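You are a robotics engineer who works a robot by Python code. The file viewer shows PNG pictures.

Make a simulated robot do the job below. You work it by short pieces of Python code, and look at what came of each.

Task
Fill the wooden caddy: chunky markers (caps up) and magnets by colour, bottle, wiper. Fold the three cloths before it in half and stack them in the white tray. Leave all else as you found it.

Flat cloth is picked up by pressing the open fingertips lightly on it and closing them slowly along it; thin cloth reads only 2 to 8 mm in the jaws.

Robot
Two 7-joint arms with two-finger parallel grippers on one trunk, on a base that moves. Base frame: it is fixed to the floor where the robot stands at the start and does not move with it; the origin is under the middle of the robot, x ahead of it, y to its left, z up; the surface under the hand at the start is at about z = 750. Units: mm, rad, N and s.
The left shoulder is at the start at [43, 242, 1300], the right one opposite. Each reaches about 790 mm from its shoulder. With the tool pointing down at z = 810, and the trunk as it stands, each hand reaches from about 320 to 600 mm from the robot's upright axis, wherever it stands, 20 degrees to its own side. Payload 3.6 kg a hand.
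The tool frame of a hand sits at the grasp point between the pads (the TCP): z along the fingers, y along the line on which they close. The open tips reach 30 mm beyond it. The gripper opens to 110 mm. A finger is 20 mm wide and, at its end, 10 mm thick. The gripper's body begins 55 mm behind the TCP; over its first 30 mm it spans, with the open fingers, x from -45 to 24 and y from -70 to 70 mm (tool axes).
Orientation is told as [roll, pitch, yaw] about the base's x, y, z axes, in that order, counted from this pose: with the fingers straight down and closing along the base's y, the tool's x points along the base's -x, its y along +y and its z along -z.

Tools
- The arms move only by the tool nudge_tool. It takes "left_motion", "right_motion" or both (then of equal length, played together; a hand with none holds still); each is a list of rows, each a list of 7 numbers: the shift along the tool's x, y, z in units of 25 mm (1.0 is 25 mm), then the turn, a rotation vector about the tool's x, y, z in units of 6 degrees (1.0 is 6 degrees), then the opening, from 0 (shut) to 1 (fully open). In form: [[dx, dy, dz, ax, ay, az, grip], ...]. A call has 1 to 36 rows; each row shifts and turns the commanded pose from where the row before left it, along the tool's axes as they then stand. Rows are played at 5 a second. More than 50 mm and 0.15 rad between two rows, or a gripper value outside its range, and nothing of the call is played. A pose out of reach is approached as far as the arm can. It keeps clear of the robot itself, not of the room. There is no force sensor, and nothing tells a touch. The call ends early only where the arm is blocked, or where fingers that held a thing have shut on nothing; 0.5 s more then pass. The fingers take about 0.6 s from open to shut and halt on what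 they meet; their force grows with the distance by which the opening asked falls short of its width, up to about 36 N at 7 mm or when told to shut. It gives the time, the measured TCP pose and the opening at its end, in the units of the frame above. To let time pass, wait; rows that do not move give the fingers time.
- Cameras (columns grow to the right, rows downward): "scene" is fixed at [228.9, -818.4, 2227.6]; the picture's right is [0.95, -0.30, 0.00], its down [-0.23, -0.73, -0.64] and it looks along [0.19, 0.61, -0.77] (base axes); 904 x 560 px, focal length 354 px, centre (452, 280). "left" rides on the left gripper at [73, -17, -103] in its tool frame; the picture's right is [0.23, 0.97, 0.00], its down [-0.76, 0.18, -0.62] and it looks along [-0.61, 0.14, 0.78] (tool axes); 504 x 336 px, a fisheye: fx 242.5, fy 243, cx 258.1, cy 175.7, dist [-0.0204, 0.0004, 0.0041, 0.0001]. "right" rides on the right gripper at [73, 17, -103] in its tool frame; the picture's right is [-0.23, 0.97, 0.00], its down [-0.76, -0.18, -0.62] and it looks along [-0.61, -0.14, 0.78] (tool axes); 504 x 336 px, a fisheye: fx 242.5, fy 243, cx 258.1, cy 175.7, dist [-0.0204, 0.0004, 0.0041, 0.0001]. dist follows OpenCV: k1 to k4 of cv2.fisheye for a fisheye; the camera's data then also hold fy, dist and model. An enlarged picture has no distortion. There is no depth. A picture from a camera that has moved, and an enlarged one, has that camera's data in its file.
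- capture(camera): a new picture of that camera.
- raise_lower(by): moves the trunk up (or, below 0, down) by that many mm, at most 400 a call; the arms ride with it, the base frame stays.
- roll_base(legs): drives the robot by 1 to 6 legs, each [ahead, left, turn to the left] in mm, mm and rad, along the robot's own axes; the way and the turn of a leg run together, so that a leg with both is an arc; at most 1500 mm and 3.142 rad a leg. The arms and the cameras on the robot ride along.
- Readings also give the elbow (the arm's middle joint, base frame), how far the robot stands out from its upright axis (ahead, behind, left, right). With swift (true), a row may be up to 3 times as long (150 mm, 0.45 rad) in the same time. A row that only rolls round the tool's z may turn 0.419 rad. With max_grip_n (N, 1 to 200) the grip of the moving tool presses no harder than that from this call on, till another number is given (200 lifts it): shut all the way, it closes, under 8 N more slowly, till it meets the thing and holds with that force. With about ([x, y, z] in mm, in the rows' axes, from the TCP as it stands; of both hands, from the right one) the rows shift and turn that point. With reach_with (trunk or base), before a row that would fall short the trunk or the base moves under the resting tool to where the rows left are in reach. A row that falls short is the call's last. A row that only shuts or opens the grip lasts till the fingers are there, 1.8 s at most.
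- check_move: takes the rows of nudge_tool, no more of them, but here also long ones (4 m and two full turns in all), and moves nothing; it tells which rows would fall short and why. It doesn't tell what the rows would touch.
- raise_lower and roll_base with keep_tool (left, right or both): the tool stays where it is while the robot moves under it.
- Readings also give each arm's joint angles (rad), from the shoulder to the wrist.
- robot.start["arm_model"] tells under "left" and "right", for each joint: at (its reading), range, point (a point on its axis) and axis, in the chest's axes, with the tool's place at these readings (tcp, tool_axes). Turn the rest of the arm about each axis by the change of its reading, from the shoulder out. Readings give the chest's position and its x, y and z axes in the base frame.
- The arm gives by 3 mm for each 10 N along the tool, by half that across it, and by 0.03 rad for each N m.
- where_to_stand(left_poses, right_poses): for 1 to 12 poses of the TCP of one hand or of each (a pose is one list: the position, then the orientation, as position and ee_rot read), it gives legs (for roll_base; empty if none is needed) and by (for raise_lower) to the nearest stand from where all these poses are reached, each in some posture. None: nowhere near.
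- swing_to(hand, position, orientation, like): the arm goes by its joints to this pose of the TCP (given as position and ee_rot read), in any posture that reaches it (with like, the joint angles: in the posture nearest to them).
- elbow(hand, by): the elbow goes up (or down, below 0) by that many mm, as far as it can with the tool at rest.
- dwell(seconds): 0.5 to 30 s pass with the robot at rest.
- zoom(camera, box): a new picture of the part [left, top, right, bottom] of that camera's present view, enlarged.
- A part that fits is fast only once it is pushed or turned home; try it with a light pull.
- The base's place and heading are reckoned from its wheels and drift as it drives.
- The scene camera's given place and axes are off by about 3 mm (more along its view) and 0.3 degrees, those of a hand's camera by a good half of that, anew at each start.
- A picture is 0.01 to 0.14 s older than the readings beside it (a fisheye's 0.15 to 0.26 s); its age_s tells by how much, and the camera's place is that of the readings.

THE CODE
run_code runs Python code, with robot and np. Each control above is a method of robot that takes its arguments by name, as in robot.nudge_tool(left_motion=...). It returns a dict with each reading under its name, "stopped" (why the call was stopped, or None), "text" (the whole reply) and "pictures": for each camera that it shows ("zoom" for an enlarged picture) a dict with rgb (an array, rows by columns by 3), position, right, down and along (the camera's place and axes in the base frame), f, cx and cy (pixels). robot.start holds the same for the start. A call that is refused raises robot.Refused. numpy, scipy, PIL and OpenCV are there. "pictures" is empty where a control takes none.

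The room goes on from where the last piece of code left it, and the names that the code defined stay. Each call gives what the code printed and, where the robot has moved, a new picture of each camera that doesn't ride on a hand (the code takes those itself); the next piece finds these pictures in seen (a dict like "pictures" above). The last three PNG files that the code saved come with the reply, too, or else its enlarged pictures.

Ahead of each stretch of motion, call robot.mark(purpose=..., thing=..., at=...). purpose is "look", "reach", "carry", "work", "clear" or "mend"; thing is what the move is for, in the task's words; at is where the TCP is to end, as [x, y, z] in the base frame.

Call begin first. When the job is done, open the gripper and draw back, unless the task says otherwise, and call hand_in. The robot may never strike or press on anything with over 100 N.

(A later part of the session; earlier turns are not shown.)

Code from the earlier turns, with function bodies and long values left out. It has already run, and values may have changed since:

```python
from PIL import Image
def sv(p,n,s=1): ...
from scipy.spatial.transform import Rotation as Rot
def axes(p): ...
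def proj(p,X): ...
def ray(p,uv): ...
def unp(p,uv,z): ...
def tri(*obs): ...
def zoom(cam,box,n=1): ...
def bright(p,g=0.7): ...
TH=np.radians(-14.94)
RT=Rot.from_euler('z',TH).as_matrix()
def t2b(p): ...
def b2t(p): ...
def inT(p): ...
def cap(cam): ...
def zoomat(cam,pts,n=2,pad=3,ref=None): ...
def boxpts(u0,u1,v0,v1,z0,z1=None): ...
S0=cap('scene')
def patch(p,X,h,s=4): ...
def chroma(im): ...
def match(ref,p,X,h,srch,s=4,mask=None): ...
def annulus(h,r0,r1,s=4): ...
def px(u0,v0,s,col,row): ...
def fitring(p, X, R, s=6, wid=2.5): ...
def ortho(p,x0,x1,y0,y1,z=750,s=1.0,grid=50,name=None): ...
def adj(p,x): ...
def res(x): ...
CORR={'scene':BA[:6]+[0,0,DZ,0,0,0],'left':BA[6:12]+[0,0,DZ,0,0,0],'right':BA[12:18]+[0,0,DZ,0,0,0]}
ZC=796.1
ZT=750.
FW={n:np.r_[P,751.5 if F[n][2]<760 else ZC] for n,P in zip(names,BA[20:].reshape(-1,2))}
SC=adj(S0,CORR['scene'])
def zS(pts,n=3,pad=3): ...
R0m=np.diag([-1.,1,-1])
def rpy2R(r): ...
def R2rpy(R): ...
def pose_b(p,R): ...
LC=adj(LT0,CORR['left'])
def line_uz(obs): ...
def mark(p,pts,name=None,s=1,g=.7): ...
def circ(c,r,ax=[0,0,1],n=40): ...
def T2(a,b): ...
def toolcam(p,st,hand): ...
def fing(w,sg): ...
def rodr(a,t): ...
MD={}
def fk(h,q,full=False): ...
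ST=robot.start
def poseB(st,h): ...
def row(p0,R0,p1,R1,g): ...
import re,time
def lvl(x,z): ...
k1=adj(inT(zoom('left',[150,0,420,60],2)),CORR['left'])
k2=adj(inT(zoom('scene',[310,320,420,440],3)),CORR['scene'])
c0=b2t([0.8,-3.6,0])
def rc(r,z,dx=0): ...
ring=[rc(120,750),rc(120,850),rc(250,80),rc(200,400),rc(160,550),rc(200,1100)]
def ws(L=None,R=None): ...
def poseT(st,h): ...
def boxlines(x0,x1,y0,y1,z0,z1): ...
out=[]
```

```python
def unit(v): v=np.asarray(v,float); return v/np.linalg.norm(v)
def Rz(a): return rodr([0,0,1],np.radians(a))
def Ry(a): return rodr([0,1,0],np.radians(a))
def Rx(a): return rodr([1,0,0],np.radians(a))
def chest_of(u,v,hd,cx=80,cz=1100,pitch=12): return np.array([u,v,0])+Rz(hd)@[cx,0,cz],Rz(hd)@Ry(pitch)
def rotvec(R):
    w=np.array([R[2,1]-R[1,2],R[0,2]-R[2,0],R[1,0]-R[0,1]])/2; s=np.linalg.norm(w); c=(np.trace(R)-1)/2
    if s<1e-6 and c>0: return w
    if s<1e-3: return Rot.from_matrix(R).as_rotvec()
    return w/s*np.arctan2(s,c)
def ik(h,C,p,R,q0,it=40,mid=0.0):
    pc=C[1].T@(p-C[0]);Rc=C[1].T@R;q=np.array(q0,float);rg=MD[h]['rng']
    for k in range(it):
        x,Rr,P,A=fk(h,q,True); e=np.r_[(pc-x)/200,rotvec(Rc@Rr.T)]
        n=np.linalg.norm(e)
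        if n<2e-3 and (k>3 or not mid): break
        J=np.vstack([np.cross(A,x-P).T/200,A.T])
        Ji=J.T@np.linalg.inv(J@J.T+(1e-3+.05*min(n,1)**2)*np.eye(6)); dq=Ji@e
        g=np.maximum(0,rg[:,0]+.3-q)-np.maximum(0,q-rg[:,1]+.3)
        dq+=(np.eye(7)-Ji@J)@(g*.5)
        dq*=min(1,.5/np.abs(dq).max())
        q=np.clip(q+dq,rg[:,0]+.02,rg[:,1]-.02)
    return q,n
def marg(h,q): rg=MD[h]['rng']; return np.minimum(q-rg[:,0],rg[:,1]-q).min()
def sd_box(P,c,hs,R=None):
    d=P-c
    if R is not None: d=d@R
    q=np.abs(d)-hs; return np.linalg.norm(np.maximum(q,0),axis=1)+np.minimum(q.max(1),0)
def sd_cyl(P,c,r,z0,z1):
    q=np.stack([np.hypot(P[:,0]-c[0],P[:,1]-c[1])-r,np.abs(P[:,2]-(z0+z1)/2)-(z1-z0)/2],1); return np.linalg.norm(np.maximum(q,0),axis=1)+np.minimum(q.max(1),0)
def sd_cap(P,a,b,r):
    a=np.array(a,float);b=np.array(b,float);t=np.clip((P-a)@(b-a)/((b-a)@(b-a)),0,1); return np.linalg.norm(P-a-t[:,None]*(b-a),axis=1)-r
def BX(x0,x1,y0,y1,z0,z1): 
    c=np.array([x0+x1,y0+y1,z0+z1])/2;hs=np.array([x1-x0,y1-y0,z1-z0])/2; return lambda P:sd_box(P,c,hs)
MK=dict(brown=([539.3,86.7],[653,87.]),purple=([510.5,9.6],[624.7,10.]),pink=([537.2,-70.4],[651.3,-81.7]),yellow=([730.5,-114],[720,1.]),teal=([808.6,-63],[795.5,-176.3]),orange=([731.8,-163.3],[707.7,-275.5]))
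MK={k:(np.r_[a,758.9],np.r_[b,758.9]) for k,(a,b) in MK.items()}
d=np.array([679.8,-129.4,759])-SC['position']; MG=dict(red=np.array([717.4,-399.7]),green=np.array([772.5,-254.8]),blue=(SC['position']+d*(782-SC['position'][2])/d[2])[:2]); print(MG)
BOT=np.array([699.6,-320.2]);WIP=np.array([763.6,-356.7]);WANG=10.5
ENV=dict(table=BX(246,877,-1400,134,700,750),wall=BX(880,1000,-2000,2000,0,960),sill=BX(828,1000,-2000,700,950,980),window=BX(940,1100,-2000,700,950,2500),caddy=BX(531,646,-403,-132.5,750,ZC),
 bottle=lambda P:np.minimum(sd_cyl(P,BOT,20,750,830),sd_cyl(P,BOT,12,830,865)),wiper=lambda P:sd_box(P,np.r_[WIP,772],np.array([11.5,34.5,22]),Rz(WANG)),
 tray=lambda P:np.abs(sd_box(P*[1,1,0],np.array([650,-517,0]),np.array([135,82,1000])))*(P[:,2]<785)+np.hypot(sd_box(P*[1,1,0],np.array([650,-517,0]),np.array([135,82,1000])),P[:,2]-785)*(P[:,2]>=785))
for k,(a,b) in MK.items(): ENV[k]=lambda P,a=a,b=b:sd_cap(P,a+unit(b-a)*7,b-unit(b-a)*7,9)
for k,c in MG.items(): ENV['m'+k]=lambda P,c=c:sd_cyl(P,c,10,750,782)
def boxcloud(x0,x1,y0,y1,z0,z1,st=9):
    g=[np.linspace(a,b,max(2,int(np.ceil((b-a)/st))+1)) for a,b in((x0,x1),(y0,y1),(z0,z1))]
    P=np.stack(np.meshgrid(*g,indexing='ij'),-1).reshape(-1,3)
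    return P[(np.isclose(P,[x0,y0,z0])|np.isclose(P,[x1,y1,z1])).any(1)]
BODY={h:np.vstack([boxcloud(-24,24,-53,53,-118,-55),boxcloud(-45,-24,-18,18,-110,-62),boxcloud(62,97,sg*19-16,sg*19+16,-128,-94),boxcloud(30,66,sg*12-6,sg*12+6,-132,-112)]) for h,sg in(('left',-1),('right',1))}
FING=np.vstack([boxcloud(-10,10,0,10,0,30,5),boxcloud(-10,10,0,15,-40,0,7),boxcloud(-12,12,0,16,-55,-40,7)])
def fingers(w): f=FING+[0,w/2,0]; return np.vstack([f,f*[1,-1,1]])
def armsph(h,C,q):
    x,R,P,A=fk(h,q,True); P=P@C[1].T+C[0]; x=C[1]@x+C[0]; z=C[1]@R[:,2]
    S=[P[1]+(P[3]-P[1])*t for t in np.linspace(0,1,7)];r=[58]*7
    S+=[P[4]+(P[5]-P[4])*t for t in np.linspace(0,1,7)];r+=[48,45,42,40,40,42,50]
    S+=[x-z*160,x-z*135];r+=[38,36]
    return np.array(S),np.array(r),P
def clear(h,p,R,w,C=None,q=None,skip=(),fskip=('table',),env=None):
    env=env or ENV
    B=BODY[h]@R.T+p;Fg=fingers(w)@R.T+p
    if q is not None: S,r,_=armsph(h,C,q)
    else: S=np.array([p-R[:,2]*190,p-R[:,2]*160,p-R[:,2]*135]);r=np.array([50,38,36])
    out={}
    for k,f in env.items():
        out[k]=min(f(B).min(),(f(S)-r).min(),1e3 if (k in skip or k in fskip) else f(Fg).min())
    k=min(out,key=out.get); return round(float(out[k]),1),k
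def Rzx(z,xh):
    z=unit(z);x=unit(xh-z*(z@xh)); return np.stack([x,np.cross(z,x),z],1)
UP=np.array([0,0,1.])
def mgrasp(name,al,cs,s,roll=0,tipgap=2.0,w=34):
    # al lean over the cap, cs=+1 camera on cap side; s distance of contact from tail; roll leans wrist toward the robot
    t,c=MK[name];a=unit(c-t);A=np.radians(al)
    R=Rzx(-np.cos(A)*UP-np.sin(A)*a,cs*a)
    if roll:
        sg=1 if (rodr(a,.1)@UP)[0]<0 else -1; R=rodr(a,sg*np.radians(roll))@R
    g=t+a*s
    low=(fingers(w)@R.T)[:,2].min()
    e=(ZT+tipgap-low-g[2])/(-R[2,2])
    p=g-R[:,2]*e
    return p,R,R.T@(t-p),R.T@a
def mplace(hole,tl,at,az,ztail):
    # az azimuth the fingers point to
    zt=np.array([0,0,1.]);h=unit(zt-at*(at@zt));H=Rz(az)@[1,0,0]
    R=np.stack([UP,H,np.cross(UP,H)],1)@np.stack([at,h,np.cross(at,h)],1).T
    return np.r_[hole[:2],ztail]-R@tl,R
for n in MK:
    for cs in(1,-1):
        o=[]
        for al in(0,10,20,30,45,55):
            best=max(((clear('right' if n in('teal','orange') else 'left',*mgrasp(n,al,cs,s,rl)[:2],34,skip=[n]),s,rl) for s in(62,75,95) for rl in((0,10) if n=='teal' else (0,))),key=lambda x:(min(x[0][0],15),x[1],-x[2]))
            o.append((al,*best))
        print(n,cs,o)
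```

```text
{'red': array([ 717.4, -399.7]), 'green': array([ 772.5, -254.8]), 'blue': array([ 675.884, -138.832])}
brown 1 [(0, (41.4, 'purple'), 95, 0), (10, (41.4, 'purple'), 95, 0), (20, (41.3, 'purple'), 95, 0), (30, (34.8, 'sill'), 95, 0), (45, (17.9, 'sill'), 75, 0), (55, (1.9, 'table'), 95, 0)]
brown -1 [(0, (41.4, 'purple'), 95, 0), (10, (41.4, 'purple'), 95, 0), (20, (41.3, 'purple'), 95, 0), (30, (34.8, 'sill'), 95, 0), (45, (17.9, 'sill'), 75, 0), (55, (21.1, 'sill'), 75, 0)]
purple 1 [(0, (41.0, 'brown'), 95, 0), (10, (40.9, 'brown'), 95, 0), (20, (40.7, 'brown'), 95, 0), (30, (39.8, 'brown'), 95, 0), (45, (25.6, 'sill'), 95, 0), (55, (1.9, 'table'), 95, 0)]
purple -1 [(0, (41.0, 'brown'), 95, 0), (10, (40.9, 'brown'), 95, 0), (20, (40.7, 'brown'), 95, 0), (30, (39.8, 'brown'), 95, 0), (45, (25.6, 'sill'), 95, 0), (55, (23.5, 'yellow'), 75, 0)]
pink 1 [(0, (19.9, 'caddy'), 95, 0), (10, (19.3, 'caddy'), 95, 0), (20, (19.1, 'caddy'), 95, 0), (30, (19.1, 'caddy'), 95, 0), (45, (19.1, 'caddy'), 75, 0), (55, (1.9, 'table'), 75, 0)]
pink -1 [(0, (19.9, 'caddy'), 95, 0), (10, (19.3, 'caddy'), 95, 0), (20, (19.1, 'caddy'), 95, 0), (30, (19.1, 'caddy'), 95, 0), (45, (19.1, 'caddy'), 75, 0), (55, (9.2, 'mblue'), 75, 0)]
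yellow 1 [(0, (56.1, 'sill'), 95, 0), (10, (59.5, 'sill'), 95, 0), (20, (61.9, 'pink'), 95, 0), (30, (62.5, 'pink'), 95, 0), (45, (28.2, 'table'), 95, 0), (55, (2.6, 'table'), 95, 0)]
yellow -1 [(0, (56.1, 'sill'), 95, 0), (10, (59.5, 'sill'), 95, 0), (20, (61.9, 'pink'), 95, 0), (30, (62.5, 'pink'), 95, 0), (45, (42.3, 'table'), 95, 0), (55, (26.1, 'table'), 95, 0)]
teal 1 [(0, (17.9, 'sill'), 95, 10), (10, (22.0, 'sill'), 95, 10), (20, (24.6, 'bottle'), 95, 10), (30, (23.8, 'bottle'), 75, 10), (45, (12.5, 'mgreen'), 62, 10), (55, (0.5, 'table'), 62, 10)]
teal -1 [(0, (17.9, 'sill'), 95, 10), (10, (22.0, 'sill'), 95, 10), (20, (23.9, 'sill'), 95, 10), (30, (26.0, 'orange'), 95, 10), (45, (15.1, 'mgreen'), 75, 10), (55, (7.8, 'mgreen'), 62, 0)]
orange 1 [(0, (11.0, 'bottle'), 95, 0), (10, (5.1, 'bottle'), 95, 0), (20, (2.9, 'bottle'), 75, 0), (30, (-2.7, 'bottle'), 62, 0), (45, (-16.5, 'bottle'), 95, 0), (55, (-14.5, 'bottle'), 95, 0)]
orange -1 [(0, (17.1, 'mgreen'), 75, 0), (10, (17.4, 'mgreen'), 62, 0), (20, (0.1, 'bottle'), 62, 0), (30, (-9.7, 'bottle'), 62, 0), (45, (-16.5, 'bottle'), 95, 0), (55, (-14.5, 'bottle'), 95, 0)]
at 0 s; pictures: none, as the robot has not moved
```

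```python
def interp(a,b,dp=40,dr=.25):
    rv=rotvec(b[1]@a[1].T); n=int(max(1,np.ceil(np.linalg.norm(b[0]-a[0])/dp),np.ceil(np.linalg.norm(rv)/dr)))
    return [(a[0]+(b[0]-a[0])*k/n,Rot.from_rotvec(rv*k/n).as_matrix()@a[1]) for k in range(1,n+1)]
def track(h,C,q,poses,start=None):
    Q=[];ok=True;m=9;bend=9;tr=0
    for p,R in poses:
        q2,n=ik(h,C,p,R,q,it=25)
        if n>5e-3: return None
        tr+=np.abs(q2-q).max(); q=q2;Q.append(q);m=min(m,marg(h,q));bend=min(bend,abs(q[5]))
    return dict(Q=Q,m=m,bend=bend,tr=tr)
Q0={h:np.array(ST[h+'_joint angles']) for h in('left','right')}
def home(h,C):
    x,R=fk(h,Q0[h]); return C[1]@x+C[0],C[1]@R
def up(P,dz): return (P[0]+[0,0,dz],P[1])
def standing(names): 
    return {'s'+n:(lambda P,n=n:sd_cyl(P,FW[n],9,756,870)) for n in names}
def evalpair(h,C,n,al,cs,s,rl,azs,env,zt=772):
    p,R,tl,at=mgrasp(n,al,cs,s,rl); H=home(h,C); pk=(p,R)
    a=track(h,C,Q0[h],interp(H,up(pk,80))+interp(up(pk,80),pk))
    if a is None: return []
    c1=clear(h,p,R,34,C,a['Q'][-1],skip=[n],env=env); out=[]
    for az in azs:
        pl=mplace(FW[n],tl,at,az,zt)
        b=track(h,C,a['Q'][-1],interp(pk,up(pk,80))+interp(up(pk,80),up(pl,60))+interp(up(pl,60),pl))
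        if b is None: continue
        c2=clear(h,*pl,23,C,b['Q'][-1],skip=[n],env=env)
        out.append(dict(al=al,cs=cs,az=az,c1=c1,c2=c2,m=round(min(a['m'],b['m']),2),bend=round(min(a['bend'],b['bend']),2),tr=round(a['tr']+b['tr'],1),j4=round(min(q[3] for q in a['Q']+b['Q']),2),q1=a['Q'][-1].round(1),q2=b['Q'][-1].round(1)))
    return out
t=time.time()
C=chest_of(100,-200,0)
for n in('brown','yellow'):
    for cs in(1,-1):
        for al in(0,20,35):
            for o in evalpair('left',C,n,al,cs,92,0,(-60,-30,0),ENV): print(n,*o.values())
print(time.time()-t)
```

```text
brown 0 1 -60 (41.1, 'purple') (20.5, 'caddy') 0.15 0.2 6.8 1.64 [ 1.   0.8 -0.9  1.6  1.8 -2.1 -1.8] [ 0.7  0.3 -1.1  1.7  0.4 -0.2 -2.8]
brown 0 1 -30 (41.1, 'purple') (22.9, 'caddy') 0.27 1.13 7.1 1.64 [ 1.   0.8 -0.9  1.6  1.8 -2.1 -1.8] [ 0.9  0.2 -1.4  1.8 -0.5 -1.1 -1.4]
brown 0 1 0 (41.1, 'purple') (22.9, 'caddy') 0.22 1.75 6.5 1.49 [ 1.   0.8 -0.9  1.6  1.8 -2.1 -1.8] [ 1.2 -0.2 -1.8  1.5  0.2 -2.2 -0.6]
brown 20 1 -60 (41.0, 'purple') (26.4, 'table') 0.08 0.93 6.9 1.22 [ 1.2  0.6 -0.9  1.2  2.2 -2.6 -1.6] [ 0.7  0.2 -0.9  1.9  0.8 -0.9 -2.9]
brown 20 1 -30 (41.0, 'purple') (53.5, 'bottle') 0.21 1.42 6.9 1.22 [ 1.2  0.6 -0.9  1.2  2.2 -2.6 -1.6] [ 0.9  0.1 -1.3  1.9  0.2 -1.4 -1.7]
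brown 20 1 0 (41.0, 'purple') (56.8, 'caddy') 0.21 1.73 6.4 1.22 [ 1.2  0.6 -0.9  1.2  2.2 -2.6 -1.6] [ 1.3 -0.2 -1.7  1.6  0.7 -2.3 -0.6]
brown 0 -1 -60 (41.1, 'purple') (-20.3, 'caddy') 0.33 0.2 3.8 1.64 [ 1.5  0.9 -1.6  1.6  1.9 -1.6  1.3] [ 0.8  0.3 -1.2  1.7 -0.2 -0.2  1. ]
brown 0 -1 -30 (41.1, 'purple') (15.3, 'caddy') 0.27 1.47 3.8 1.64 [ 1.5  0.9 -1.6  1.6  1.9 -1.6  1.3] [ 1.2  0.2 -1.8  1.8 -0.2 -1.5  2.2]
brown 0 -1 0 (41.1, 'purple') (17.0, 'table') 0.16 1.64 3.5 1.49 [ 1.5  0.9 -1.6  1.6  1.9 -1.6  1.3] [ 1.3 -0.2 -2.   1.5  0.6 -2.4  2.8]
brown 20 -1 -60 (41.0, 'purple') (17.9, 'caddy') 0.36 0.71 3.6 1.22 [ 1.5  0.7 -1.6  1.2  2.3 -2.   1.2] [ 1.1  0.4 -1.3  1.9  0.6 -0.7  0.7]
brown 20 -1 -30 (41.0, 'purple') (44.3, 'caddy') 0.36 1.52 3.8 1.22 [ 1.5  0.7 -1.6  1.2  2.3 -2.   1.2] [ 1.4  0.2 -1.7  1.9  0.3 -1.5  2. ]
brown 20 -1 0 (41.0, 'purple') (57.2, 'caddy') 0.16 1.71 3.6 1.22 [ 1.5  0.7 -1.6  1.2  2.3 -2.   1.2] [ 1.6 -0.2 -1.9  1.6  1.  -2.3  2.8]
yellow 0 1 -60 (55.8, 'sill') (22.9, 'caddy') 0.34 0.2 6.2 1.11 [ 1.4  0.4 -1.2  1.1  1.8 -1.9 -0.2] [ 1.   0.7 -1.4  1.9 -1.3 -0.2 -0.9]
yellow 0 1 -30 (55.8, 'sill') (22.9, 'caddy') 0.33 1.71 5.1 1.11 [ 1.4  0.4 -1.2  1.1  1.8 -1.9 -0.2] [ 1.6  0.3 -2.2  2.  -0.1 -1.7 -0.5]
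yellow 0 1 0 (55.8, 'sill') (22.9, 'caddy') 0.09 1.74 4.2 1.11 [ 1.4  0.4 -1.2  1.1  1.8 -1.9 -0.2] [ 1.7 -0.1 -2.3  1.8  1.2 -2.7  0.3]
yellow 20 1 -60 (60.0, 'pink') (55.8, 'caddy') 0.36 0.5 5.5 1.16 [ 1.3  0.5 -1.1  1.2  1.9 -1.6 -0.5] [ 1.1  0.7 -1.4  2.   0.6 -0.5 -2.4]
yellow 20 1 -30 (60.0, 'pink') (55.8, 'caddy') 0.25 1.42 4.9 1.16 [ 1.3  0.5 -1.1  1.2  1.9 -1.6 -0.5] [ 1.4  0.5 -1.7  2.2  0.2 -1.4 -1.2]
yellow 20 1 0 (60.0, 'pink') (56.9, 'caddy') 0.41 1.62 4.3 1.16 [ 1.3  0.5 -1.1  1.2  1.9 -1.6 -0.5] [ 1.6  0.1 -2.   2.   1.  -2.4 -0.2]
yellow 35 1 -60 (53.7, 'table') (58.9, 'caddy') 0.39 1.06 5.4 1.12 [ 1.2  0.6 -1.1  1.1  2.1 -1.5 -0.7] [ 1.1  0.6 -1.1  2.   1.1 -1.1 -2.6]
yellow 35 1 -30 (53.7, 'table') (58.9, 'caddy') 0.3 1.46 4.9 1.12 [ 1.2  0.6 -1.1  1.1  2.1 -1.5 -0.7] [ 1.3  0.5 -1.5  2.2  0.7 -1.5 -1.5]
yellow 35 1 0 (53.7, 'table') (58.9, 'caddy') 0.39 1.46 4.6 1.12 [ 1.2  0.6 -1.1  1.1  2.1 -1.5 -0.7] [ 1.6  0.1 -1.8  2.   1.2 -2.2 -0.5]
yellow 0 -1 -60 (55.8, 'sill') (-3.5, 'caddy') 0.02 0.76 4.7 1.11 [ 1.7  0.4 -1.9  1.1  2.1 -1.4  2.8] [ 1.6  0.6 -2.1  1.9 -1.1 -0.8  2.8]
yellow 20 -1 -60 (60.0, 'pink') (29.6, 'caddy') 0.32 0.42 3.6 1.16 [ 1.5  0.6 -1.6  1.2  2.1 -1.3  2.6] [ 1.4  0.7 -1.7  2.   0.2 -0.4  1.3]
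yellow 20 -1 -30 (60.0, 'pink') (44.6, 'caddy') 0.25 1.35 3.2 1.16 [ 1.5  0.6 -1.6  1.2  2.1 -1.3  2.6] [ 1.7  0.4 -2.1  2.2  0.3 -1.5  2.3]
yellow 35 -1 -60 (57.3, 'table') (58.9, 'caddy') 0.42 0.82 3.3 1.12 [ 1.4  0.6 -1.4  1.1  2.3 -1.3  2.3] [ 1.4  0.7 -1.5  2.   1.  -0.8  0.7]
yellow 35 -1 -30 (57.3, 'table') (58.9, 'caddy') 0.3 1.26 3.0 1.12 [ 1.4  0.6 -1.4  1.1  2.3 -1.3  2.3] [ 1.6  0.4 -1.8  2.2  0.7 -1.4  1.9]
yellow 35 -1 0 (57.3, 'table') (58.9, 'caddy') 0.21 1.26 2.7 1.12 [ 1.4  0.6 -1.4  1.1  2.3 -1.3  2.3] [ 1.9  0.  -2.   2.   1.3 -2.   2.8]
0.3791022300720215
at 0 s; pictures: none, as the robot has not moved
```

```python
def envwith(done):
    e={k:v for k,v in ENV.items() if k not in done}; e.update(standing(done)); return e
for stand in((105,-200,0),(105,-200,10)):
  C=chest_of(*stand);print(stand)
  for h in('right','left'):
    for n,done,opts in(('teal',['brown','purple'],[(30,85,10),(20,85,10)]),('orange',['brown','purple','teal','yellow','pink'],[(10,66,0),(5,75,0),(13,60,0)])):
      for al,s,rl in opts:
        for cs in (-1,1):
          for o in evalpair(h,C,n,al,cs,s,rl,(-20,0,15),envwith(done),zt=774):
            if o['m']>.1 and o['c1'][0]>8 and o['c2'][0]>1: print(h,n,s,*o.values())
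```

```text
(105, -200, 0)
right teal 85 30 -1 0 (25.6, 'sill') (3.2, 'spurple') 0.2 1.31 4.9 0.46 [ 1.3 -0.2 -0.7  0.5  1.3 -1.3  2.4] [ 1.3  0.4 -1.6  2.2  0.9 -2.3  2.4]
right teal 85 30 -1 15 (25.6, 'sill') (2.1, 'spurple') 0.11 1.31 5.1 0.46 [ 1.3 -0.2 -0.7  0.5  1.3 -1.3  2.4] [ 1.2  0.6 -1.5  2.3  0.6 -1.8  1.9]
right teal 85 30 1 -20 (18.2, 'bottle') (4.8, 'spurple') 0.14 1.35 5.6 0.46 [ 1.3 -0.2 -0.6  0.5  1.2 -1.3 -0.8] [ 1.7  0.1 -2.   2.   1.6 -2.6  0.2]
right teal 85 30 1 0 (18.2, 'bottle') (3.2, 'spurple') 0.2 1.35 5.2 0.46 [ 1.3 -0.2 -0.6  0.5  1.2 -1.3 -0.8] [ 1.2  0.4 -1.5  2.2  0.8 -2.3 -0.8]
right teal 85 30 1 15 (18.2, 'bottle') (2.1, 'spurple') 0.11 1.35 5.4 0.46 [ 1.3 -0.2 -0.6  0.5  1.2 -1.3 -0.8] [ 1.1  0.6 -1.4  2.3  0.5 -1.8 -1.3]
(105, -200, 10)
right teal 85 20 1 -20 (11.4, 'sbrown') (4.8, 'spurple') 0.12 1.68 5.2 0.92 [ 1.2  0.  -0.6  0.9  1.2 -1.7 -0.4] [ 2.   0.  -2.3  2.2  1.9 -2.6  0.7]
at 0 s; pictures: none, as the robot has not moved
```

```python
for stand in((105,-200,0),(105,-200,10)):
  C=chest_of(*stand);print(stand)
  for h in('right','left'):
    for n,done,opts in(('orange',['brown','purple','teal','yellow','pink'],[(10,66,0),(5,75,0)]),('orange',[],[(10,66,0)])):
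      for al,s,rl in opts:
        for cs in (-1,):
          for o in evalpair(h,C,n,al,cs,s,rl,(-25,0,15),envwith(done),zt=776):
            print(h,n,s,*o.values())
```

```text
(105, -200, 0)
left orange 75 5 -1 -25 (16.7, 'bottle') (3.0, 'spink') 0.04 0.76 6.2 0.34 [ 1.5 -0.4 -1.3  0.3  1.6 -1.8 -0.5] [ 0.3  0.5 -0.8  2.2 -0.4 -0.8  1.1]
left orange 75 5 -1 0 (16.7, 'bottle') (3.6, 'spink') 0.04 1.65 6.1 0.34 [ 1.5 -0.4 -1.3  0.3  1.6 -1.8 -0.5] [ 0.7  0.4 -1.3  2.1 -0.3 -1.8  1.9]
left orange 75 5 -1 15 (16.7, 'bottle') (2.4, 'spink') 0.04 1.75 6.1 0.34 [ 1.5 -0.4 -1.3  0.3  1.6 -1.8 -0.5] [ 0.8  0.2 -1.4  1.9 -0.1 -2.3  2.2]
(105, -200, 10)
at 0 s; pictures: none, as the robot has not moved
```

```python
rng=np.random.default_rng(0)
def sols(h,C,P,n=60):
    rg=MD[h]['rng'];S=[]
    for i in range(n):
        q0=rng.uniform(rg[:,0]+.2,rg[:,1]-.2); q0[:4]=np.array([1.2,.6,-1.2,1.4])+rng.normal(0,.5,4)
        q,e=ik(h,C,*P,q0,it=60)
        if e<2e-3 and not any(np.abs(q-s).max()<.3 for s in S): S.append(q)
    return S
def elb(h,C,q): return C[1]@fk(h,q,True)[2][3]+C[0]
env=envwith(['brown','purple','teal','yellow','pink'])
for stand in((105,-200,0),(105,-200,10)):
    C=chest_of(*stand);print(stand)
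    p,R,tl,at=mgrasp('orange',10,-1,66)
    for q in sorted(sols('right',C,(p,R)),key=lambda q:(np.sign(q[5]),q[2])):
        E=elb('right',C,q)
        if E[2]<950: continue
        o=[]
        for az in(0,15):
            pl=mplace(FW['orange'],tl,at,az,776);pk=(p,R)
            b=track('right',C,q,interp(pk,up(pk,130))+interp(up(pk,130),up(pl,110))+interp(up(pl,110),pl))
            o.append(None if b is None else (round(b['m'],2),round(b['bend'],1),b['Q'][-1].round(1),clear('right',*pl,23,C,b['Q'][-1],env=env)))
        print(q.round(1),E.round(),clear('right',p,R,34,C,q,skip=['orange'],env=dict(env,orange=lambda P:P[:,0]*0+99)),*o)
```

```text
(105, -200, 0)
[ 1.8  0.1 -2.1  1.   2.3 -1.1  2.9] [ 518. -444. 1091.] (16.2, 'bottle') None None
[ 2.  -0.1 -2.5  1.  -0.9  0.9 -1. ] [ 514. -409. 1127.] (16.2, 'bottle') None None
[ 1.9  0.  -2.3  1.  -1.2  1.  -0.9] [ 517. -433. 1106.] (16.2, 'bottle') None None
[ 1.7  0.1 -1.9  1.  -1.8  1.3 -0.9] [ 515. -459. 1058.] (16.2, 'bottle') None None
[ 1.5  0.2 -1.5  1.  -2.2  1.5 -1. ] [ 506. -465. 1014.] (16.2, 'bottle') None None
[ 1.3  0.1 -1.2  1.  -2.6  1.8 -1.1] [ 492. -454.  972.] (16.2, 'bottle') None None
(105, -200, 10)
[ 2.   0.2 -2.5  1.3  2.5 -0.8  2.8] [ 553. -423. 1154.] (16.2, 'bottle') None None
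[ 2.   0.3 -2.4  1.3 -1.3  0.9 -0.7] [ 555. -444. 1136.] (16.2, 'bottle') None None
[ 1.8  0.4 -2.   1.3 -1.7  1.2 -0.7] [ 552. -479. 1084.] (16.2, 'bottle') None None
[ 1.5  0.5 -1.6  1.3 -2.1  1.5 -0.8] [ 541. -493. 1025.] (16.2, 'bottle') None None
at 0 s; pictures: none, as the robot has not moved
```

```python
for uv in((205,395),(580,517),(270,468),(500,541),(655,380),(197,270)):
    X=unp(k1,np.array(uv)/2,60); print(t2b(X).round(),np.hypot(X[0],X[1]).round())
print([unp(k1,np.array(uv)/2,0).round() for uv in((387,593),(378,612),(403,612))])
order=['brown','purple','teal','yellow','pink','orange']
OPT=dict(brown=[(35,88,0),(25,88,0)],purple=[(35,88,0),(25,88,0)],teal=[(30,85,10),(20,85,10),(12,85,10)],yellow=[(35,88,0)],pink=[(35,88,0),(25,88,0)],orange=[(10,66,0),(5,75,0)])
for stand in((105,-230,-15),(105,-230,-25),(80,-250,-30)):
    C=chest_of(*stand);print(stand,(C[0]+C[1]@MD['left']['pt'][1]).round())
    for i,n in enumerate(order):
        for al,s,rl in OPT[n]:
            for o in evalpair('left',C,n,al,-1,s,rl,(-45,-30,-15),envwith(order[:i]),zt=774):
                if o['m']>.15 and o['c2'][0]>1: print(n,s,*o.values())
```

```text
[ 131. -253.   60.] 285.0
[133. 261.  60.] 293.0
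[ 181. -164.   60.] 245.0
[184. 163.  60.] 245.0
[-11. 294.  60.] 294.0
[  30. -269.   60.] 270.0
[array([267.,  97.,   0.]), array([295.,  96.,   0.]), array([277., 131.,   0.])]
(105, -230, -15) [ 263.  -22. 1096.]
(105, -230, -25) [ 297.  -53. 1096.]
(80, -250, -30) [ 287.  -90. 1096.]
at 0 s; pictures: none, as the robot has not moved
```

```python
C=chest_of(105,-230,-15)
H=home('left',C);print(H)
p,R,tl,at=mgrasp('brown',35,-1,88);print(p,R)
q=Q0['left']
for P in interp(H,up((p,R),80))+interp(up((p,R),80),(p,R)):
    q,n=ik('left',C,*P,q,it=25);print(P[0].round(),q.round(2),round(n,4))
print(UP,MD['left']['rng'][:,0])
```

```text
(array([ 392.707, -310.924,  800.063]), array([[-0.954,  0.266, -0.136],
       [ 0.263,  0.964,  0.044],
       [ 0.143,  0.006, -0.99 ]]))
[643.692  86.975 782.31 ] [[-0.819 -0.003 -0.574]
 [-0.002  1.    -0.002]
 [ 0.574  0.    -0.819]]
[ 414. -278.  805.] [ 1.59  0.33 -1.77  2.15  1.97 -1.69  2.35] 0.0001
[ 435. -245.  810.] [ 1.59  0.48 -1.75  2.18  2.01 -1.69  2.26] 0.0001
[ 455. -211.  816.] [ 1.6   0.62 -1.73  2.2   2.07 -1.7   2.15] 0.0001
[ 476. -178.  821.] [ 1.61  0.74 -1.72  2.19  2.14 -1.72  2.03] 0.0001
[ 497. -145.  826.] [ 1.62  0.86 -1.71  2.15  2.22 -1.76  1.92] 0.0001
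[ 518. -112.  831.] [ 1.64  0.96 -1.7   2.1   2.3  -1.81  1.81] 0.0001
[539. -79. 836.] [ 1.65  1.03 -1.71  2.02  2.39 -1.88  1.71] 0.0001
[560. -46. 842.] [ 1.67  1.09 -1.71  1.93  2.47 -1.96  1.63] 0.0001
[581. -12. 847.] [ 1.69  1.13 -1.72  1.81  2.55 -2.05  1.56] 0.0001
[602.  21. 852.] [ 1.72  1.14 -1.74  1.68  2.64 -2.15  1.5 ] 0.0001
[623.  54. 857.] [ 1.74  1.14 -1.77  1.52  2.72 -2.26  1.44] 0.0002
[644.  87. 862.] [ 1.76  1.11 -1.8   1.34  2.8  -2.38  1.39] 0.0003
[644.  87. 822.] [ 1.64  1.08 -1.76  1.29  2.69 -2.27  1.28] 0.0002
[644.  87. 782.] [ 1.53  1.04 -1.72  1.22  2.59 -2.16  1.18] 0.0001
[0. 0. 1.] [-1.152 -0.401 -2.566  0.035 -2.862 -2.862 -3.002]
at 0 s; pictures: none, as the robot has not moved
```

```python
def track(h,C,q,poses):
    Q=[];m=9;bend=9;tr=0
    for p,R in poses:
        q2,n=ik(h,C,p,R,q,it=25,mid=1)
        if n>5e-3: return None
        tr+=np.abs(q2-q).max(); q=q2;Q.append(q);m=min(m,marg(h,q));bend=min(bend,abs(q[5]))
    return dict(Q=Q,m=m,bend=bend,tr=tr)
for stand in((105,-230,-15),(105,-230,-25)):
    C=chest_of(*stand);print(stand,(C[0]+C[1]@MD['left']['pt'][1]).round())
    for i,n in enumerate(order):
        for al,s,rl in OPT[n]:
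            for o in evalpair('left',C,n,al,-1,s,rl,(-45,-30,-15),envwith(order[:i]),zt=774):
                print(n,s,*o.values())
```

```text
(105, -230, -15) [ 263.  -22. 1096.]
brown 88 35 -1 -45 (26.2, 'sill') (49.3, 'bottle') 0.06 1.37 4.2 1.22 [ 1.5  1.  -1.7  1.2  2.6 -2.2  1.2] [ 1.4  0.7 -1.5  2.3  0.7 -1.4  1.6]
brown 88 35 -1 -30 (26.2, 'sill') (53.2, 'bottle') 0.06 1.64 4.1 1.22 [ 1.5  1.  -1.7  1.2  2.6 -2.2  1.2] [ 1.5  0.5 -1.7  2.2  0.8 -1.8  2.1]
brown 88 35 -1 -15 (26.2, 'sill') (56.9, 'caddy') 0.06 1.69 4.0 1.22 [ 1.5  1.  -1.7  1.2  2.6 -2.2  1.2] [ 1.7  0.3 -1.9  2.2  1.1 -2.1  2.6]
brown 88 25 -1 -45 (41.0, 'purple') (36.0, 'caddy') 0.1 1.27 4.3 1.44 [ 1.5  1.2 -1.7  1.4  2.4 -1.9  1.2] [ 1.3  0.7 -1.6  2.3  0.3 -1.3  1.7]
brown 88 25 -1 -30 (41.0, 'purple') (53.1, 'caddy') 0.09 1.57 4.1 1.44 [ 1.5  1.2 -1.7  1.4  2.4 -1.9  1.2] [ 1.4  0.5 -1.8  2.3  0.5 -1.8  2.2]
brown 88 25 -1 -15 (41.0, 'purple') (55.6, 'caddy') 0.12 1.69 4.0 1.44 [ 1.5  1.2 -1.7  1.4  2.4 -1.9  1.2] [ 1.6  0.3 -1.9  2.2  0.9 -2.3  2.7]
purple 88 35 -1 -45 (49.4, 'pink') (8.3, 'sbrown') 0.09 1.31 3.8 1.45 [ 1.5  1.  -1.7  1.4  2.6 -2.   1.4] [ 1.3  0.8 -1.5  2.3  0.7 -1.3  1.5]
purple 88 35 -1 -30 (49.4, 'pink') (3.8, 'sbrown') 0.09 1.66 3.7 1.45 [ 1.5  1.  -1.7  1.4  2.6 -2.   1.4] [ 1.5  0.7 -1.7  2.3  0.8 -1.7  2.1]
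purple 88 35 -1 -15 (49.4, 'pink') (2.4, 'sbrown') 0.09 1.69 3.5 1.45 [ 1.5  1.  -1.7  1.4  2.6 -2.   1.4] [ 1.7  0.4 -1.9  2.3  1.1 -2.1  2.6]
purple 88 25 -1 -45 (49.1, 'pink') (8.3, 'sbrown') 0.06 1.19 3.9 1.65 [ 1.5  1.1 -1.7  1.6  2.3 -1.9  1.4] [ 1.2  0.8 -1.5  2.3  0.3 -1.2  1.6]
purple 88 25 -1 -30 (49.1, 'pink') (3.8, 'sbrown') 0.05 1.62 3.7 1.65 [ 1.5  1.1 -1.7  1.6  2.3 -1.9  1.4] [ 1.4  0.7 -1.8  2.3  0.4 -1.7  2.1]
purple 88 25 -1 -15 (49.1, 'pink') (2.4, 'sbrown') 0.09 1.69 3.5 1.65 [ 1.5  1.1 -1.7  1.6  2.3 -1.9  1.4] [ 1.6  0.4 -1.9  2.3  0.9 -2.2  2.7]
teal 85 30 -1 -45 (25.3, 'sill') (12.7, 'spurple') 0.02 1.23 4.7 0.94 [ 1.4  0.3 -1.4  0.9  1.5 -2.1  0. ] [ 0.8  0.9 -1.   2.4  0.6 -1.2  1.2]
teal 85 30 -1 -15 (25.3, 'sill') (3.8, 'spurple') 0.06 1.76 5.3 0.94 [ 1.4  0.3 -1.4  0.9  1.5 -2.1  0. ] [ 1.2  0.6 -1.5  2.4  0.8 -2.2  2.3]
teal 85 20 -1 -45 (23.6, 'sill') (12.7, 'spurple') 0.02 0.98 4.9 1.08 [ 1.4  0.4 -1.4  1.1  1.5 -2.  -0.1] [ 0.6  0.9 -0.9  2.4  0.2 -1.   1.2]
teal 85 20 -1 -15 (23.6, 'sill') (3.8, 'spurple') 0.06 1.75 5.1 1.08 [ 1.4  0.4 -1.4  1.1  1.5 -2.  -0.1] [ 1.   0.6 -1.5  2.3  0.3 -2.1  2.2]
teal 85 12 -1 -45 (21.4, 'sill') (12.7, 'spurple') 0.05 0.77 5.2 1.15 [ 1.4  0.5 -1.3  1.1  1.6 -1.9 -0.2] [ 0.4  0.8 -0.8  2.3 -0.1 -0.8  1.1]
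teal 85 12 -1 -30 (21.4, 'sill') (7.5, 'spurple') 0.03 1.32 5.2 1.15 [ 1.4  0.5 -1.3  1.1  1.6 -1.9 -0.2] [ 0.6  0.7 -1.1  2.4 -0.2 -1.3  1.6]
teal 85 12 -1 -15 (21.4, 'sill') (3.8, 'spurple') 0.09 1.62 5.2 1.15 [ 1.4  0.5 -1.3  1.1  1.6 -1.9 -0.2] [ 0.8  0.6 -1.4  2.3 -0.  -1.9  2. ]
orange 66 10 -1 -45 (16.2, 'bottle') (8.3, 'spink') 0.07 0.29 5.3 1.23 [ 1.4  0.3 -1.3  1.2  1.8 -2.1  0. ] [-0.1  0.9 -0.3  2.3  0.  -0.3  0.8]
orange 75 5 -1 -45 (16.7, 'bottle') (8.3, 'spink') 0.09 0.18 5.3 1.25 [ 1.4  0.4 -1.3  1.3  1.8 -2.  -0. ] [-0.2  0.8 -0.2  2.3  0.1 -0.2  0.7]
(105, -230, -25) [ 297.  -53. 1096.]
brown 88 35 -1 -15 (26.2, 'sill') (56.9, 'caddy') 0.04 1.67 4.7 1.37 [ 1.5  1.3 -1.8  1.4  2.6 -2.   1.1] [ 1.6  0.5 -1.8  2.3  1.2 -2.3  2.8]
at 0 s; pictures: none, as the robot has not moved
```

```python
robot.mark(purpose='reach',thing='brown marker',at=[284,-4,865])
ST=robot.raise_lower(by=-170); print(ST['text'])
```

```text
time_s: 2.8
left_position: [293.2, -4.2, 836.1]
left_ee_rot: [0.004, 0.122, -0.007]
left_gripper_width: 110.1
left_joint angles: [1.716, 0.15, -1.88, 2.105, 1.92, -1.531, 2.402]
left_elbow: [404.0, 261.1, 1099.9]
right_position: [281.5, -399.9, 846.2]
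right_ee_rot: [0.005, 0.003, 0.005]
right_gripper_width: 110.1
right_joint angles: [0.065, 2.046, -0.571, 2.435, 1.58, -0.878, 1.072]
right_elbow: [134.1, -526.0, 1250.8]
trunk travel left (down, up): [-244.0, 519.0]
robot x, y, heading: [0.8, -3.6, -0.004]
stands out: [470.0, 270.0, 330.0, 600.0]
chest position: [72.7, -0.4, 1130.9]
chest axes: [[0.9793, 0.0, -0.2022], [0.0, 1.0, 0.0003], [0.2022, -0.0003, 0.9793]]
at 3 s; pictures: scene
```

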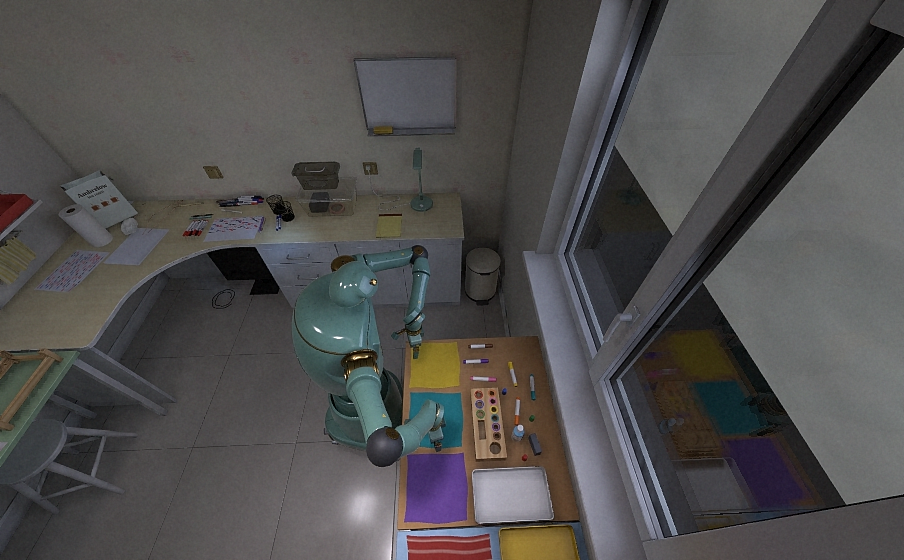

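```python
k2=adj(inT(zoom('scene',[300,290,440,460],3)),CORR['scene'])
Cb=(b2t(ST['chest position']),RT.T@np.array(ST['chest axes']).T)
ring=[rc(100,750),rc(130,750),circ([0,0,-300],110,n=80)@Cb[1].T+Cb[0],np.array([[246,150,750],[246,-400,750]])-[105,0,0]]
mark(k2,ring,'a.png',1.6,.5)
l1=cap('left');sv(bright(l1,.5),'b.png',2)
k1=inT(zoom('left',[130,0,400,80],2));mark(k1,ring[:3],'c.png',2,.5)
```

```text
at 3 s; pictures: a.png, b.png, c.png
```

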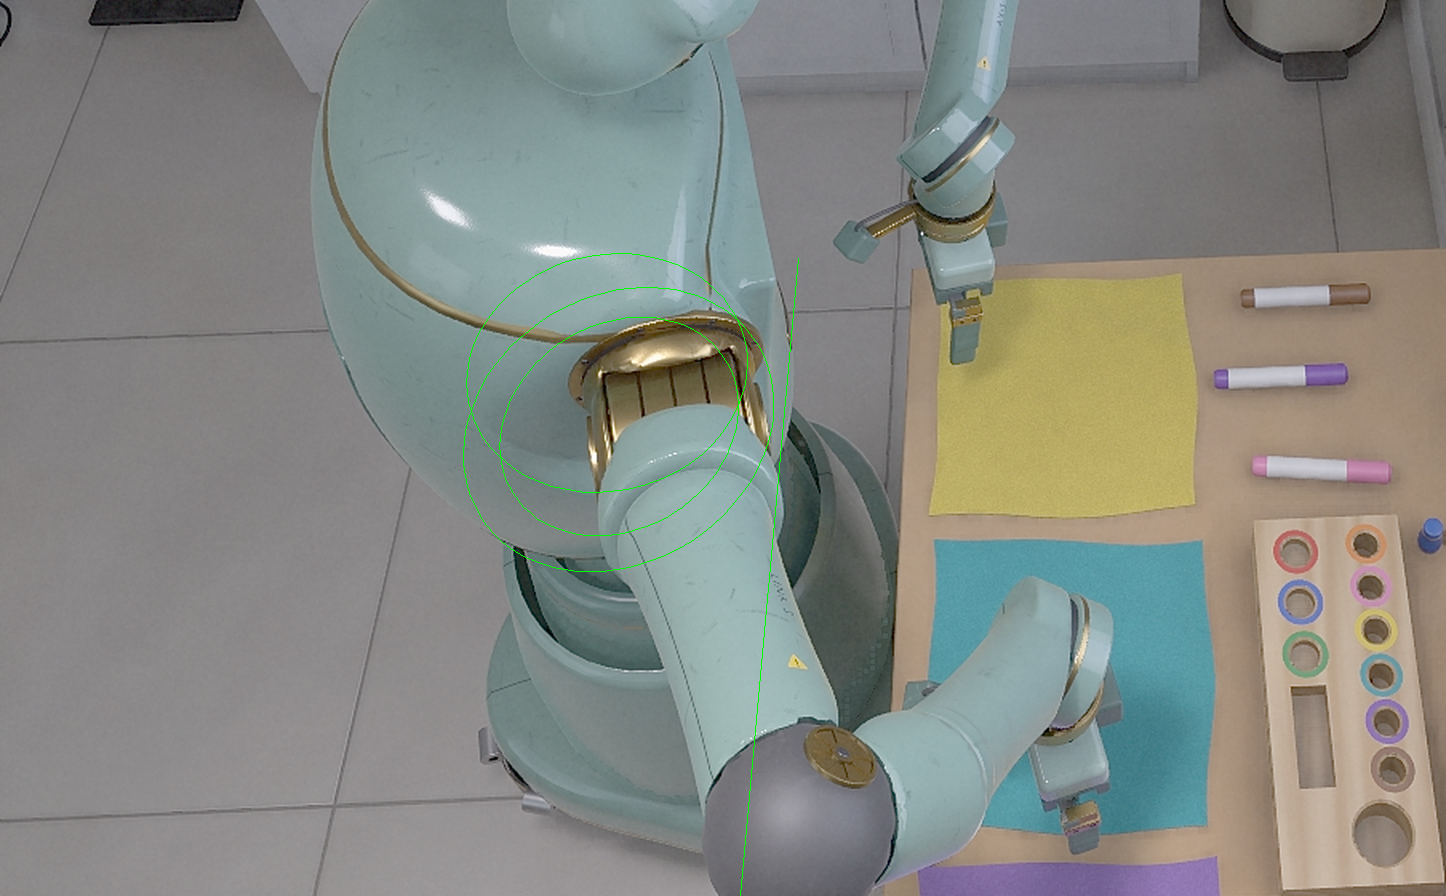

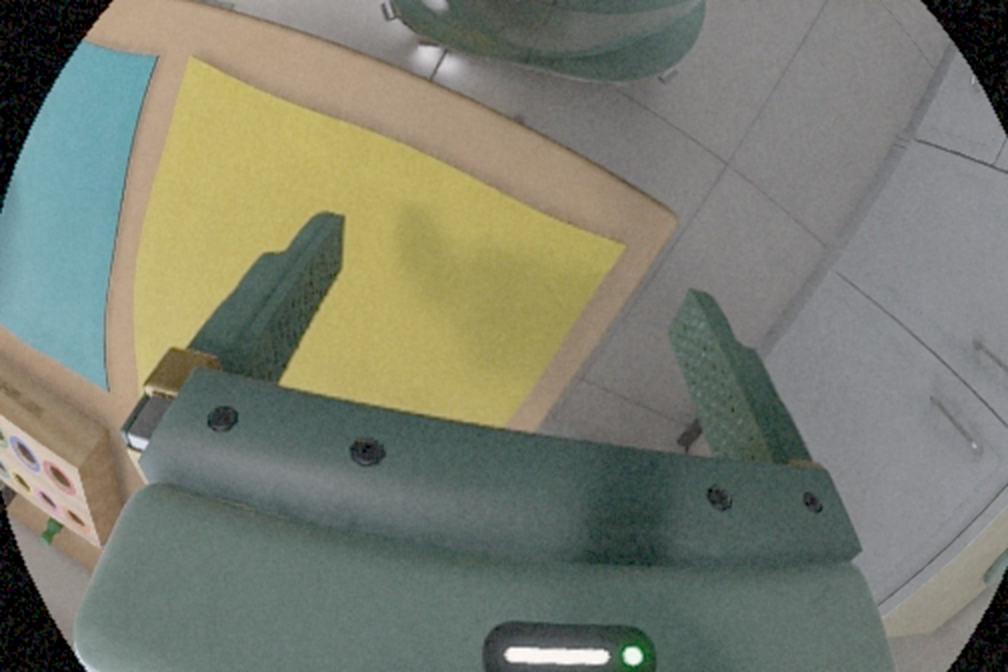

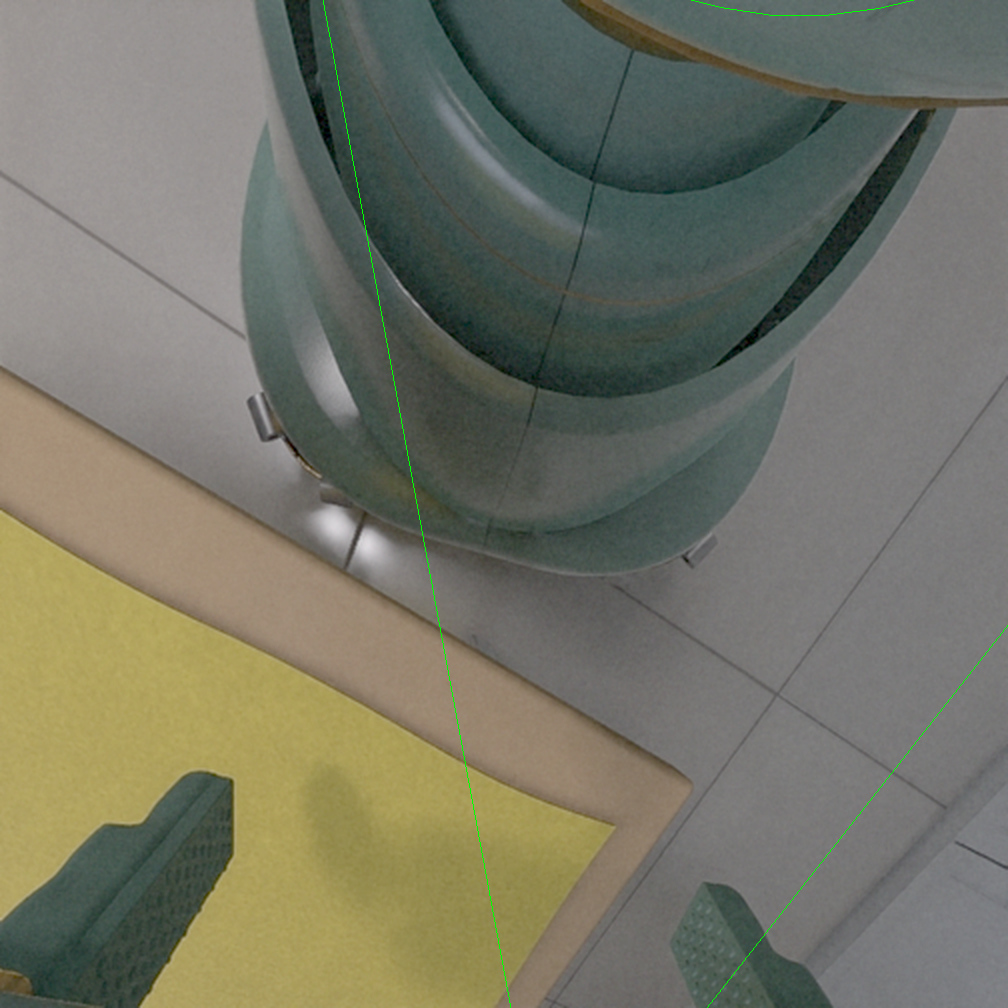

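```python
ko=robot.zoom(camera='left',box=[150,0,420,60])['pictures']['zoom']; ko=dict(ko); 
for k in('position','right','down','along'): ko[k]=LC[k]
def inC(p,C):
    q=dict(p);q['position']=(p['position']-C[0])@C[1]
    for k in('right','down','along'): q[k]=p[k]@C[1]
    return q
C00=(b2t(robot.start['chest position']),RT.T@np.array(robot.start['chest axes']).T)
X=line_uz([(inC(ko,C00),[530/2,66/2]),(inC(k1,Cb),[640/2,45/2])]); print(X, t2b(Cb[1]@[X[0],0,X[1]]+Cb[0]))
print(line_uz([(inC(ko,C00),[850/2,152/2]),(inC(k1,Cb),[950/2,108/2])]))
def chest_of(u,v,hd,cx=72,cz=1131,pitch=11.67): return np.array([u,v,0])+Rz(hd)@[cx,0,cz],Rz(hd)@Ry(pitch)
Q0={h:np.array(ST[h+'_joint angles']) for h in('left','right')}
Q0['left']=np.array([1.6,.7,-1.7,1.8,2.1,-1.7,1.8]); Q0['right']=Q0['left'].copy()
OPT=dict(brown=[(30,88,0,-30)],purple=[(30,88,0,-40)],teal=[(20,85,10,-35)],yellow=[(35,88,0,-40)],pink=[(30,88,0,-40)],orange=[(10,66,0,-30)])
for stand in((110,-200,0),(110,-200,-10),(110,-200,-18),(110,-240,-5),(110,-240,-12),(110,-170,-22)):
    C=chest_of(*stand);print(stand,(C[0]+C[1]@MD['left']['pt'][1]).round())
    for i,n in enumerate(order):
        for al,s,rl,az in OPT[n]:
            for o in evalpair('left',C,n,al,-1,s,rl,(az,),envwith(order[:i]),zt=774):
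                print(n,s,*o.values())
sv(S0,'a.png',.2)
```

```text
[ 166.92  -256.463] [184.308  -0.323 845.995]
[ 158.172 -274.881]
(110, -200, 0) [ 201.   42. 1127.]
brown 88 30 -1 -30 (41.0, 'purple') (53.2, 'bottle') 0.2 1.5 3.4 0.89 [ 1.5  0.5 -1.7  0.9  2.5 -2.1  1.1] [ 1.4  0.1 -1.7  1.9  0.5 -1.5  1.9]
purple 88 30 -1 -40 (49.2, 'pink') (6.6, 'sbrown') 0.21 1.23 3.1 1.13 [ 1.5  0.5 -1.7  1.1  2.5 -2.   1.3] [ 1.2  0.3 -1.6  2.   0.5 -1.2  1.5]
yellow 88 35 -1 -40 (57.3, 'table') (6.6, 'steal') 0.33 1.09 2.9 1.06 [ 1.4  0.6 -1.6  1.1  2.3 -1.2  2.2] [ 1.6  0.5 -1.9  2.1  0.5 -1.1  1.7]
pink 88 30 -1 -40 (19.1, 'caddy') (6.7, 'syellow') 0.18 1.08 3.5 0.78 [ 1.5  0.1 -1.7  0.8  2.5 -2.1  1.3] [ 1.1  0.7 -1.3  2.2  0.5 -1.1  1.2]
(110, -200, -10) [ 242.   22. 1127.]
brown 88 30 -1 -30 (41.0, 'purple') (53.2, 'bottle') 0.24 1.59 3.1 1.19 [ 1.5  0.9 -1.7  1.2  2.4 -2.   1.2] [ 1.4  0.3 -1.8  2.   0.6 -1.7  2.1]
purple 88 30 -1 -40 (49.2, 'pink') (6.6, 'sbrown') 0.26 1.34 3.1 1.38 [ 1.5  0.8 -1.7  1.4  2.4 -1.9  1.4] [ 1.3  0.6 -1.6  2.1  0.4 -1.3  1.7]
teal 85 20 -1 -35 (23.7, 'sill') (9.2, 'spurple') 0.19 1.27 4.7 0.61 [ 1.5  0.  -1.5  0.6  1.5 -1.7 -0.3] [ 0.8  0.6 -1.3  2.2  0.  -1.3  1.5]
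yellow 88 35 -1 -40 (57.3, 'table') (6.6, 'steal') 0.16 1.04 2.8 1.31 [ 1.4  0.9 -1.6  1.3  2.3 -1.   2.2] [ 1.5  0.7 -1.8  2.3  0.5 -1.2  1.8]
pink 88 30 -1 -40 (19.1, 'caddy') (6.7, 'syellow') 0.09 1.12 3.2 1.15 [ 1.5  0.5 -1.7  1.2  2.5 -2.   1.4] [ 1.1  0.9 -1.5  2.3  0.3 -1.1  1.5]
orange 66 10 -1 -30 (16.2, 'bottle') (3.9, 'spink') 0.14 0.8 5.0 0.85 [ 1.4  0.  -1.4  0.8  1.7 -1.9 -0.2] [ 0.3  0.8 -0.8  2.2 -0.5 -0.8  1.5]
(110, -200, -18) [ 271.    2. 1127.]
brown 88 30 -1 -30 (41.0, 'purple') (53.2, 'bottle') 0.18 1.56 3.1 1.35 [ 1.5  1.1 -1.7  1.3  2.4 -1.9  1.1] [ 1.4  0.5 -1.8  2.2  0.6 -1.8  2.2]
purple 88 30 -1 -40 (49.2, 'pink') (6.6, 'sbrown') 0.13 1.43 3.0 1.54 [ 1.5  1.  -1.7  1.5  2.4 -1.8  1.3] [ 1.3  0.7 -1.7  2.3  0.4 -1.4  1.9]
teal 85 20 -1 -35 (23.6, 'sill') (9.2, 'spurple') 0.07 1.37 4.4 0.99 [ 1.4  0.4 -1.5  1.   1.6 -1.8 -0.1] [ 0.8  0.8 -1.3  2.3  0.  -1.4  1.7]
yellow 88 35 -1 -40 (57.3, 'table') (6.6, 'steal') 0.03 0.94 3.0 1.45 [ 1.4  1.2 -1.6  1.4  2.4 -0.9  2.1] [ 1.5  0.9 -1.8  2.4  0.4 -1.3  1.8]
orange 66 10 -1 -30 (16.2, 'bottle') (3.9, 'spink') 0.05 1.02 4.9 1.14 [ 1.4  0.3 -1.4  1.1  1.7 -1.9 -0. ] [ 0.2  1.  -0.9  2.3 -0.6 -1.   1.8]
(110, -240, -5) [ 222.   -7. 1127.]
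brown 88 30 -1 -30 (41.0, 'purple') (53.2, 'bottle') 0.23 1.56 3.3 1.01 [ 1.5  0.7 -1.7  1.   2.4 -2.1  1.1] [ 1.3  0.4 -1.7  2.1  0.5 -1.6  1.9]
purple 88 30 -1 -40 (49.2, 'pink') (6.6, 'sbrown') 0.24 1.23 3.1 1.27 [ 1.5  0.7 -1.7  1.3  2.4 -2.   1.3] [ 1.2  0.6 -1.5  2.1  0.4 -1.2  1.5]
teal 85 20 -1 -35 (23.7, 'sill') (9.2, 'spurple') 0.19 1.12 5.0 0.5 [ 1.5 -0.  -1.5  0.5  1.5 -1.7 -0.4] [ 0.8  0.6 -1.2  2.2  0.1 -1.1  1.4]
yellow 88 35 -1 -40 (57.3, 'table') (6.6, 'steal') 0.18 1.09 2.9 1.15 [ 1.4  0.8 -1.6  1.2  2.4 -1.2  2.1] [ 1.5  0.8 -1.8  2.3  0.5 -1.1  1.6]
pink 88 30 -1 -40 (19.1, 'caddy') (6.7, 'syellow') 0.13 0.98 3.2 1.05 [ 1.5  0.4 -1.7  1.1  2.5 -2.   1.3] [ 1.   0.9 -1.3  2.3  0.4 -1.   1.3]
orange 66 10 -1 -30 (16.2, 'bottle') (3.9, 'spink') 0.17 0.58 5.0 0.82 [ 1.4  0.  -1.4  0.8  1.7 -1.9 -0.3] [ 0.2  0.7 -0.7  2.2 -0.3 -0.6  1.2]
(110, -240, -12) [ 249.  -22. 1127.]
brown 88 30 -1 -30 (41.0, 'purple') (53.2, 'bottle') 0.19 1.55 3.2 1.19 [ 1.5  1.  -1.7  1.2  2.4 -2.   1.1] [ 1.4  0.5 -1.7  2.2  0.5 -1.7  2.1]
purple 88 30 -1 -40 (49.2, 'pink') (6.6, 'sbrown') 0.15 1.29 3.1 1.42 [ 1.5  0.9 -1.7  1.4  2.4 -1.9  1.3] [ 1.2  0.7 -1.6  2.3  0.4 -1.3  1.7]
teal 85 20 -1 -35 (23.7, 'sill') (9.2, 'spurple') 0.09 1.19 4.6 0.9 [ 1.4  0.3 -1.5  0.9  1.5 -1.8 -0.2] [ 0.7  0.8 -1.2  2.3  0.  -1.2  1.5]
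yellow 88 35 -1 -40 (57.3, 'table') (6.6, 'steal') 0.07 1.07 3.0 1.3 [ 1.4  1.1 -1.6  1.3  2.4 -1.1  2.1] [ 1.4  1.  -1.8  2.4  0.4 -1.1  1.7]
pink 88 30 -1 -40 (19.1, 'caddy') (6.7, 'syellow') 0.02 0.99 3.3 1.25 [ 1.5  0.7 -1.7  1.3  2.4 -2.   1.3] [ 1.   1.1 -1.4  2.4  0.3 -1.   1.5]
orange 66 10 -1 -30 (16.2, 'bottle') (3.9, 'spink') 0.09 0.71 5.0 1.09 [ 1.4  0.3 -1.4  1.1  1.7 -1.9 -0.1] [ 0.1  0.9 -0.7  2.2 -0.6 -0.7  1.6]
(110, -170, -22) [ 285.   20. 1127.]
brown 88 30 -1 -30 (41.0, 'purple') (53.2, 'bottle') 0.18 1.58 3.1 1.44 [ 1.5  1.2 -1.7  1.4  2.4 -1.9  1.2] [ 1.5  0.5 -1.8  2.1  0.7 -1.8  2.3]
purple 88 30 -1 -40 (49.2, 'pink') (6.6, 'sbrown') 0.13 1.52 3.0 1.61 [ 1.5  1.1 -1.7  1.6  2.4 -1.8  1.4] [ 1.4  0.7 -1.7  2.3  0.4 -1.5  2. ]
teal 85 20 -1 -35 (23.6, 'sill') (9.2, 'spurple') 0.08 1.49 4.3 1.03 [ 1.4  0.4 -1.5  1.   1.6 -1.9 -0. ] [ 0.9  0.8 -1.4  2.3  0.  -1.5  1.8]
yellow 88 35 -1 -40 (57.3, 'table') (6.6, 'steal') 0.02 0.86 3.1 1.53 [ 1.3  1.2 -1.6  1.5  2.3 -0.9  2.2] [ 1.5  0.9 -1.8  2.4  0.5 -1.4  1.9]
orange 66 10 -1 -30 (16.2, 'bottle') (3.9, 'spink') 0.04 1.2 4.8 1.15 [ 1.4  0.4 -1.4  1.2  1.8 -1.9  0. ] [ 0.4  1.  -1.1  2.3 -0.6 -1.2  1.9]
at 3 s; pictures: a.png
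```

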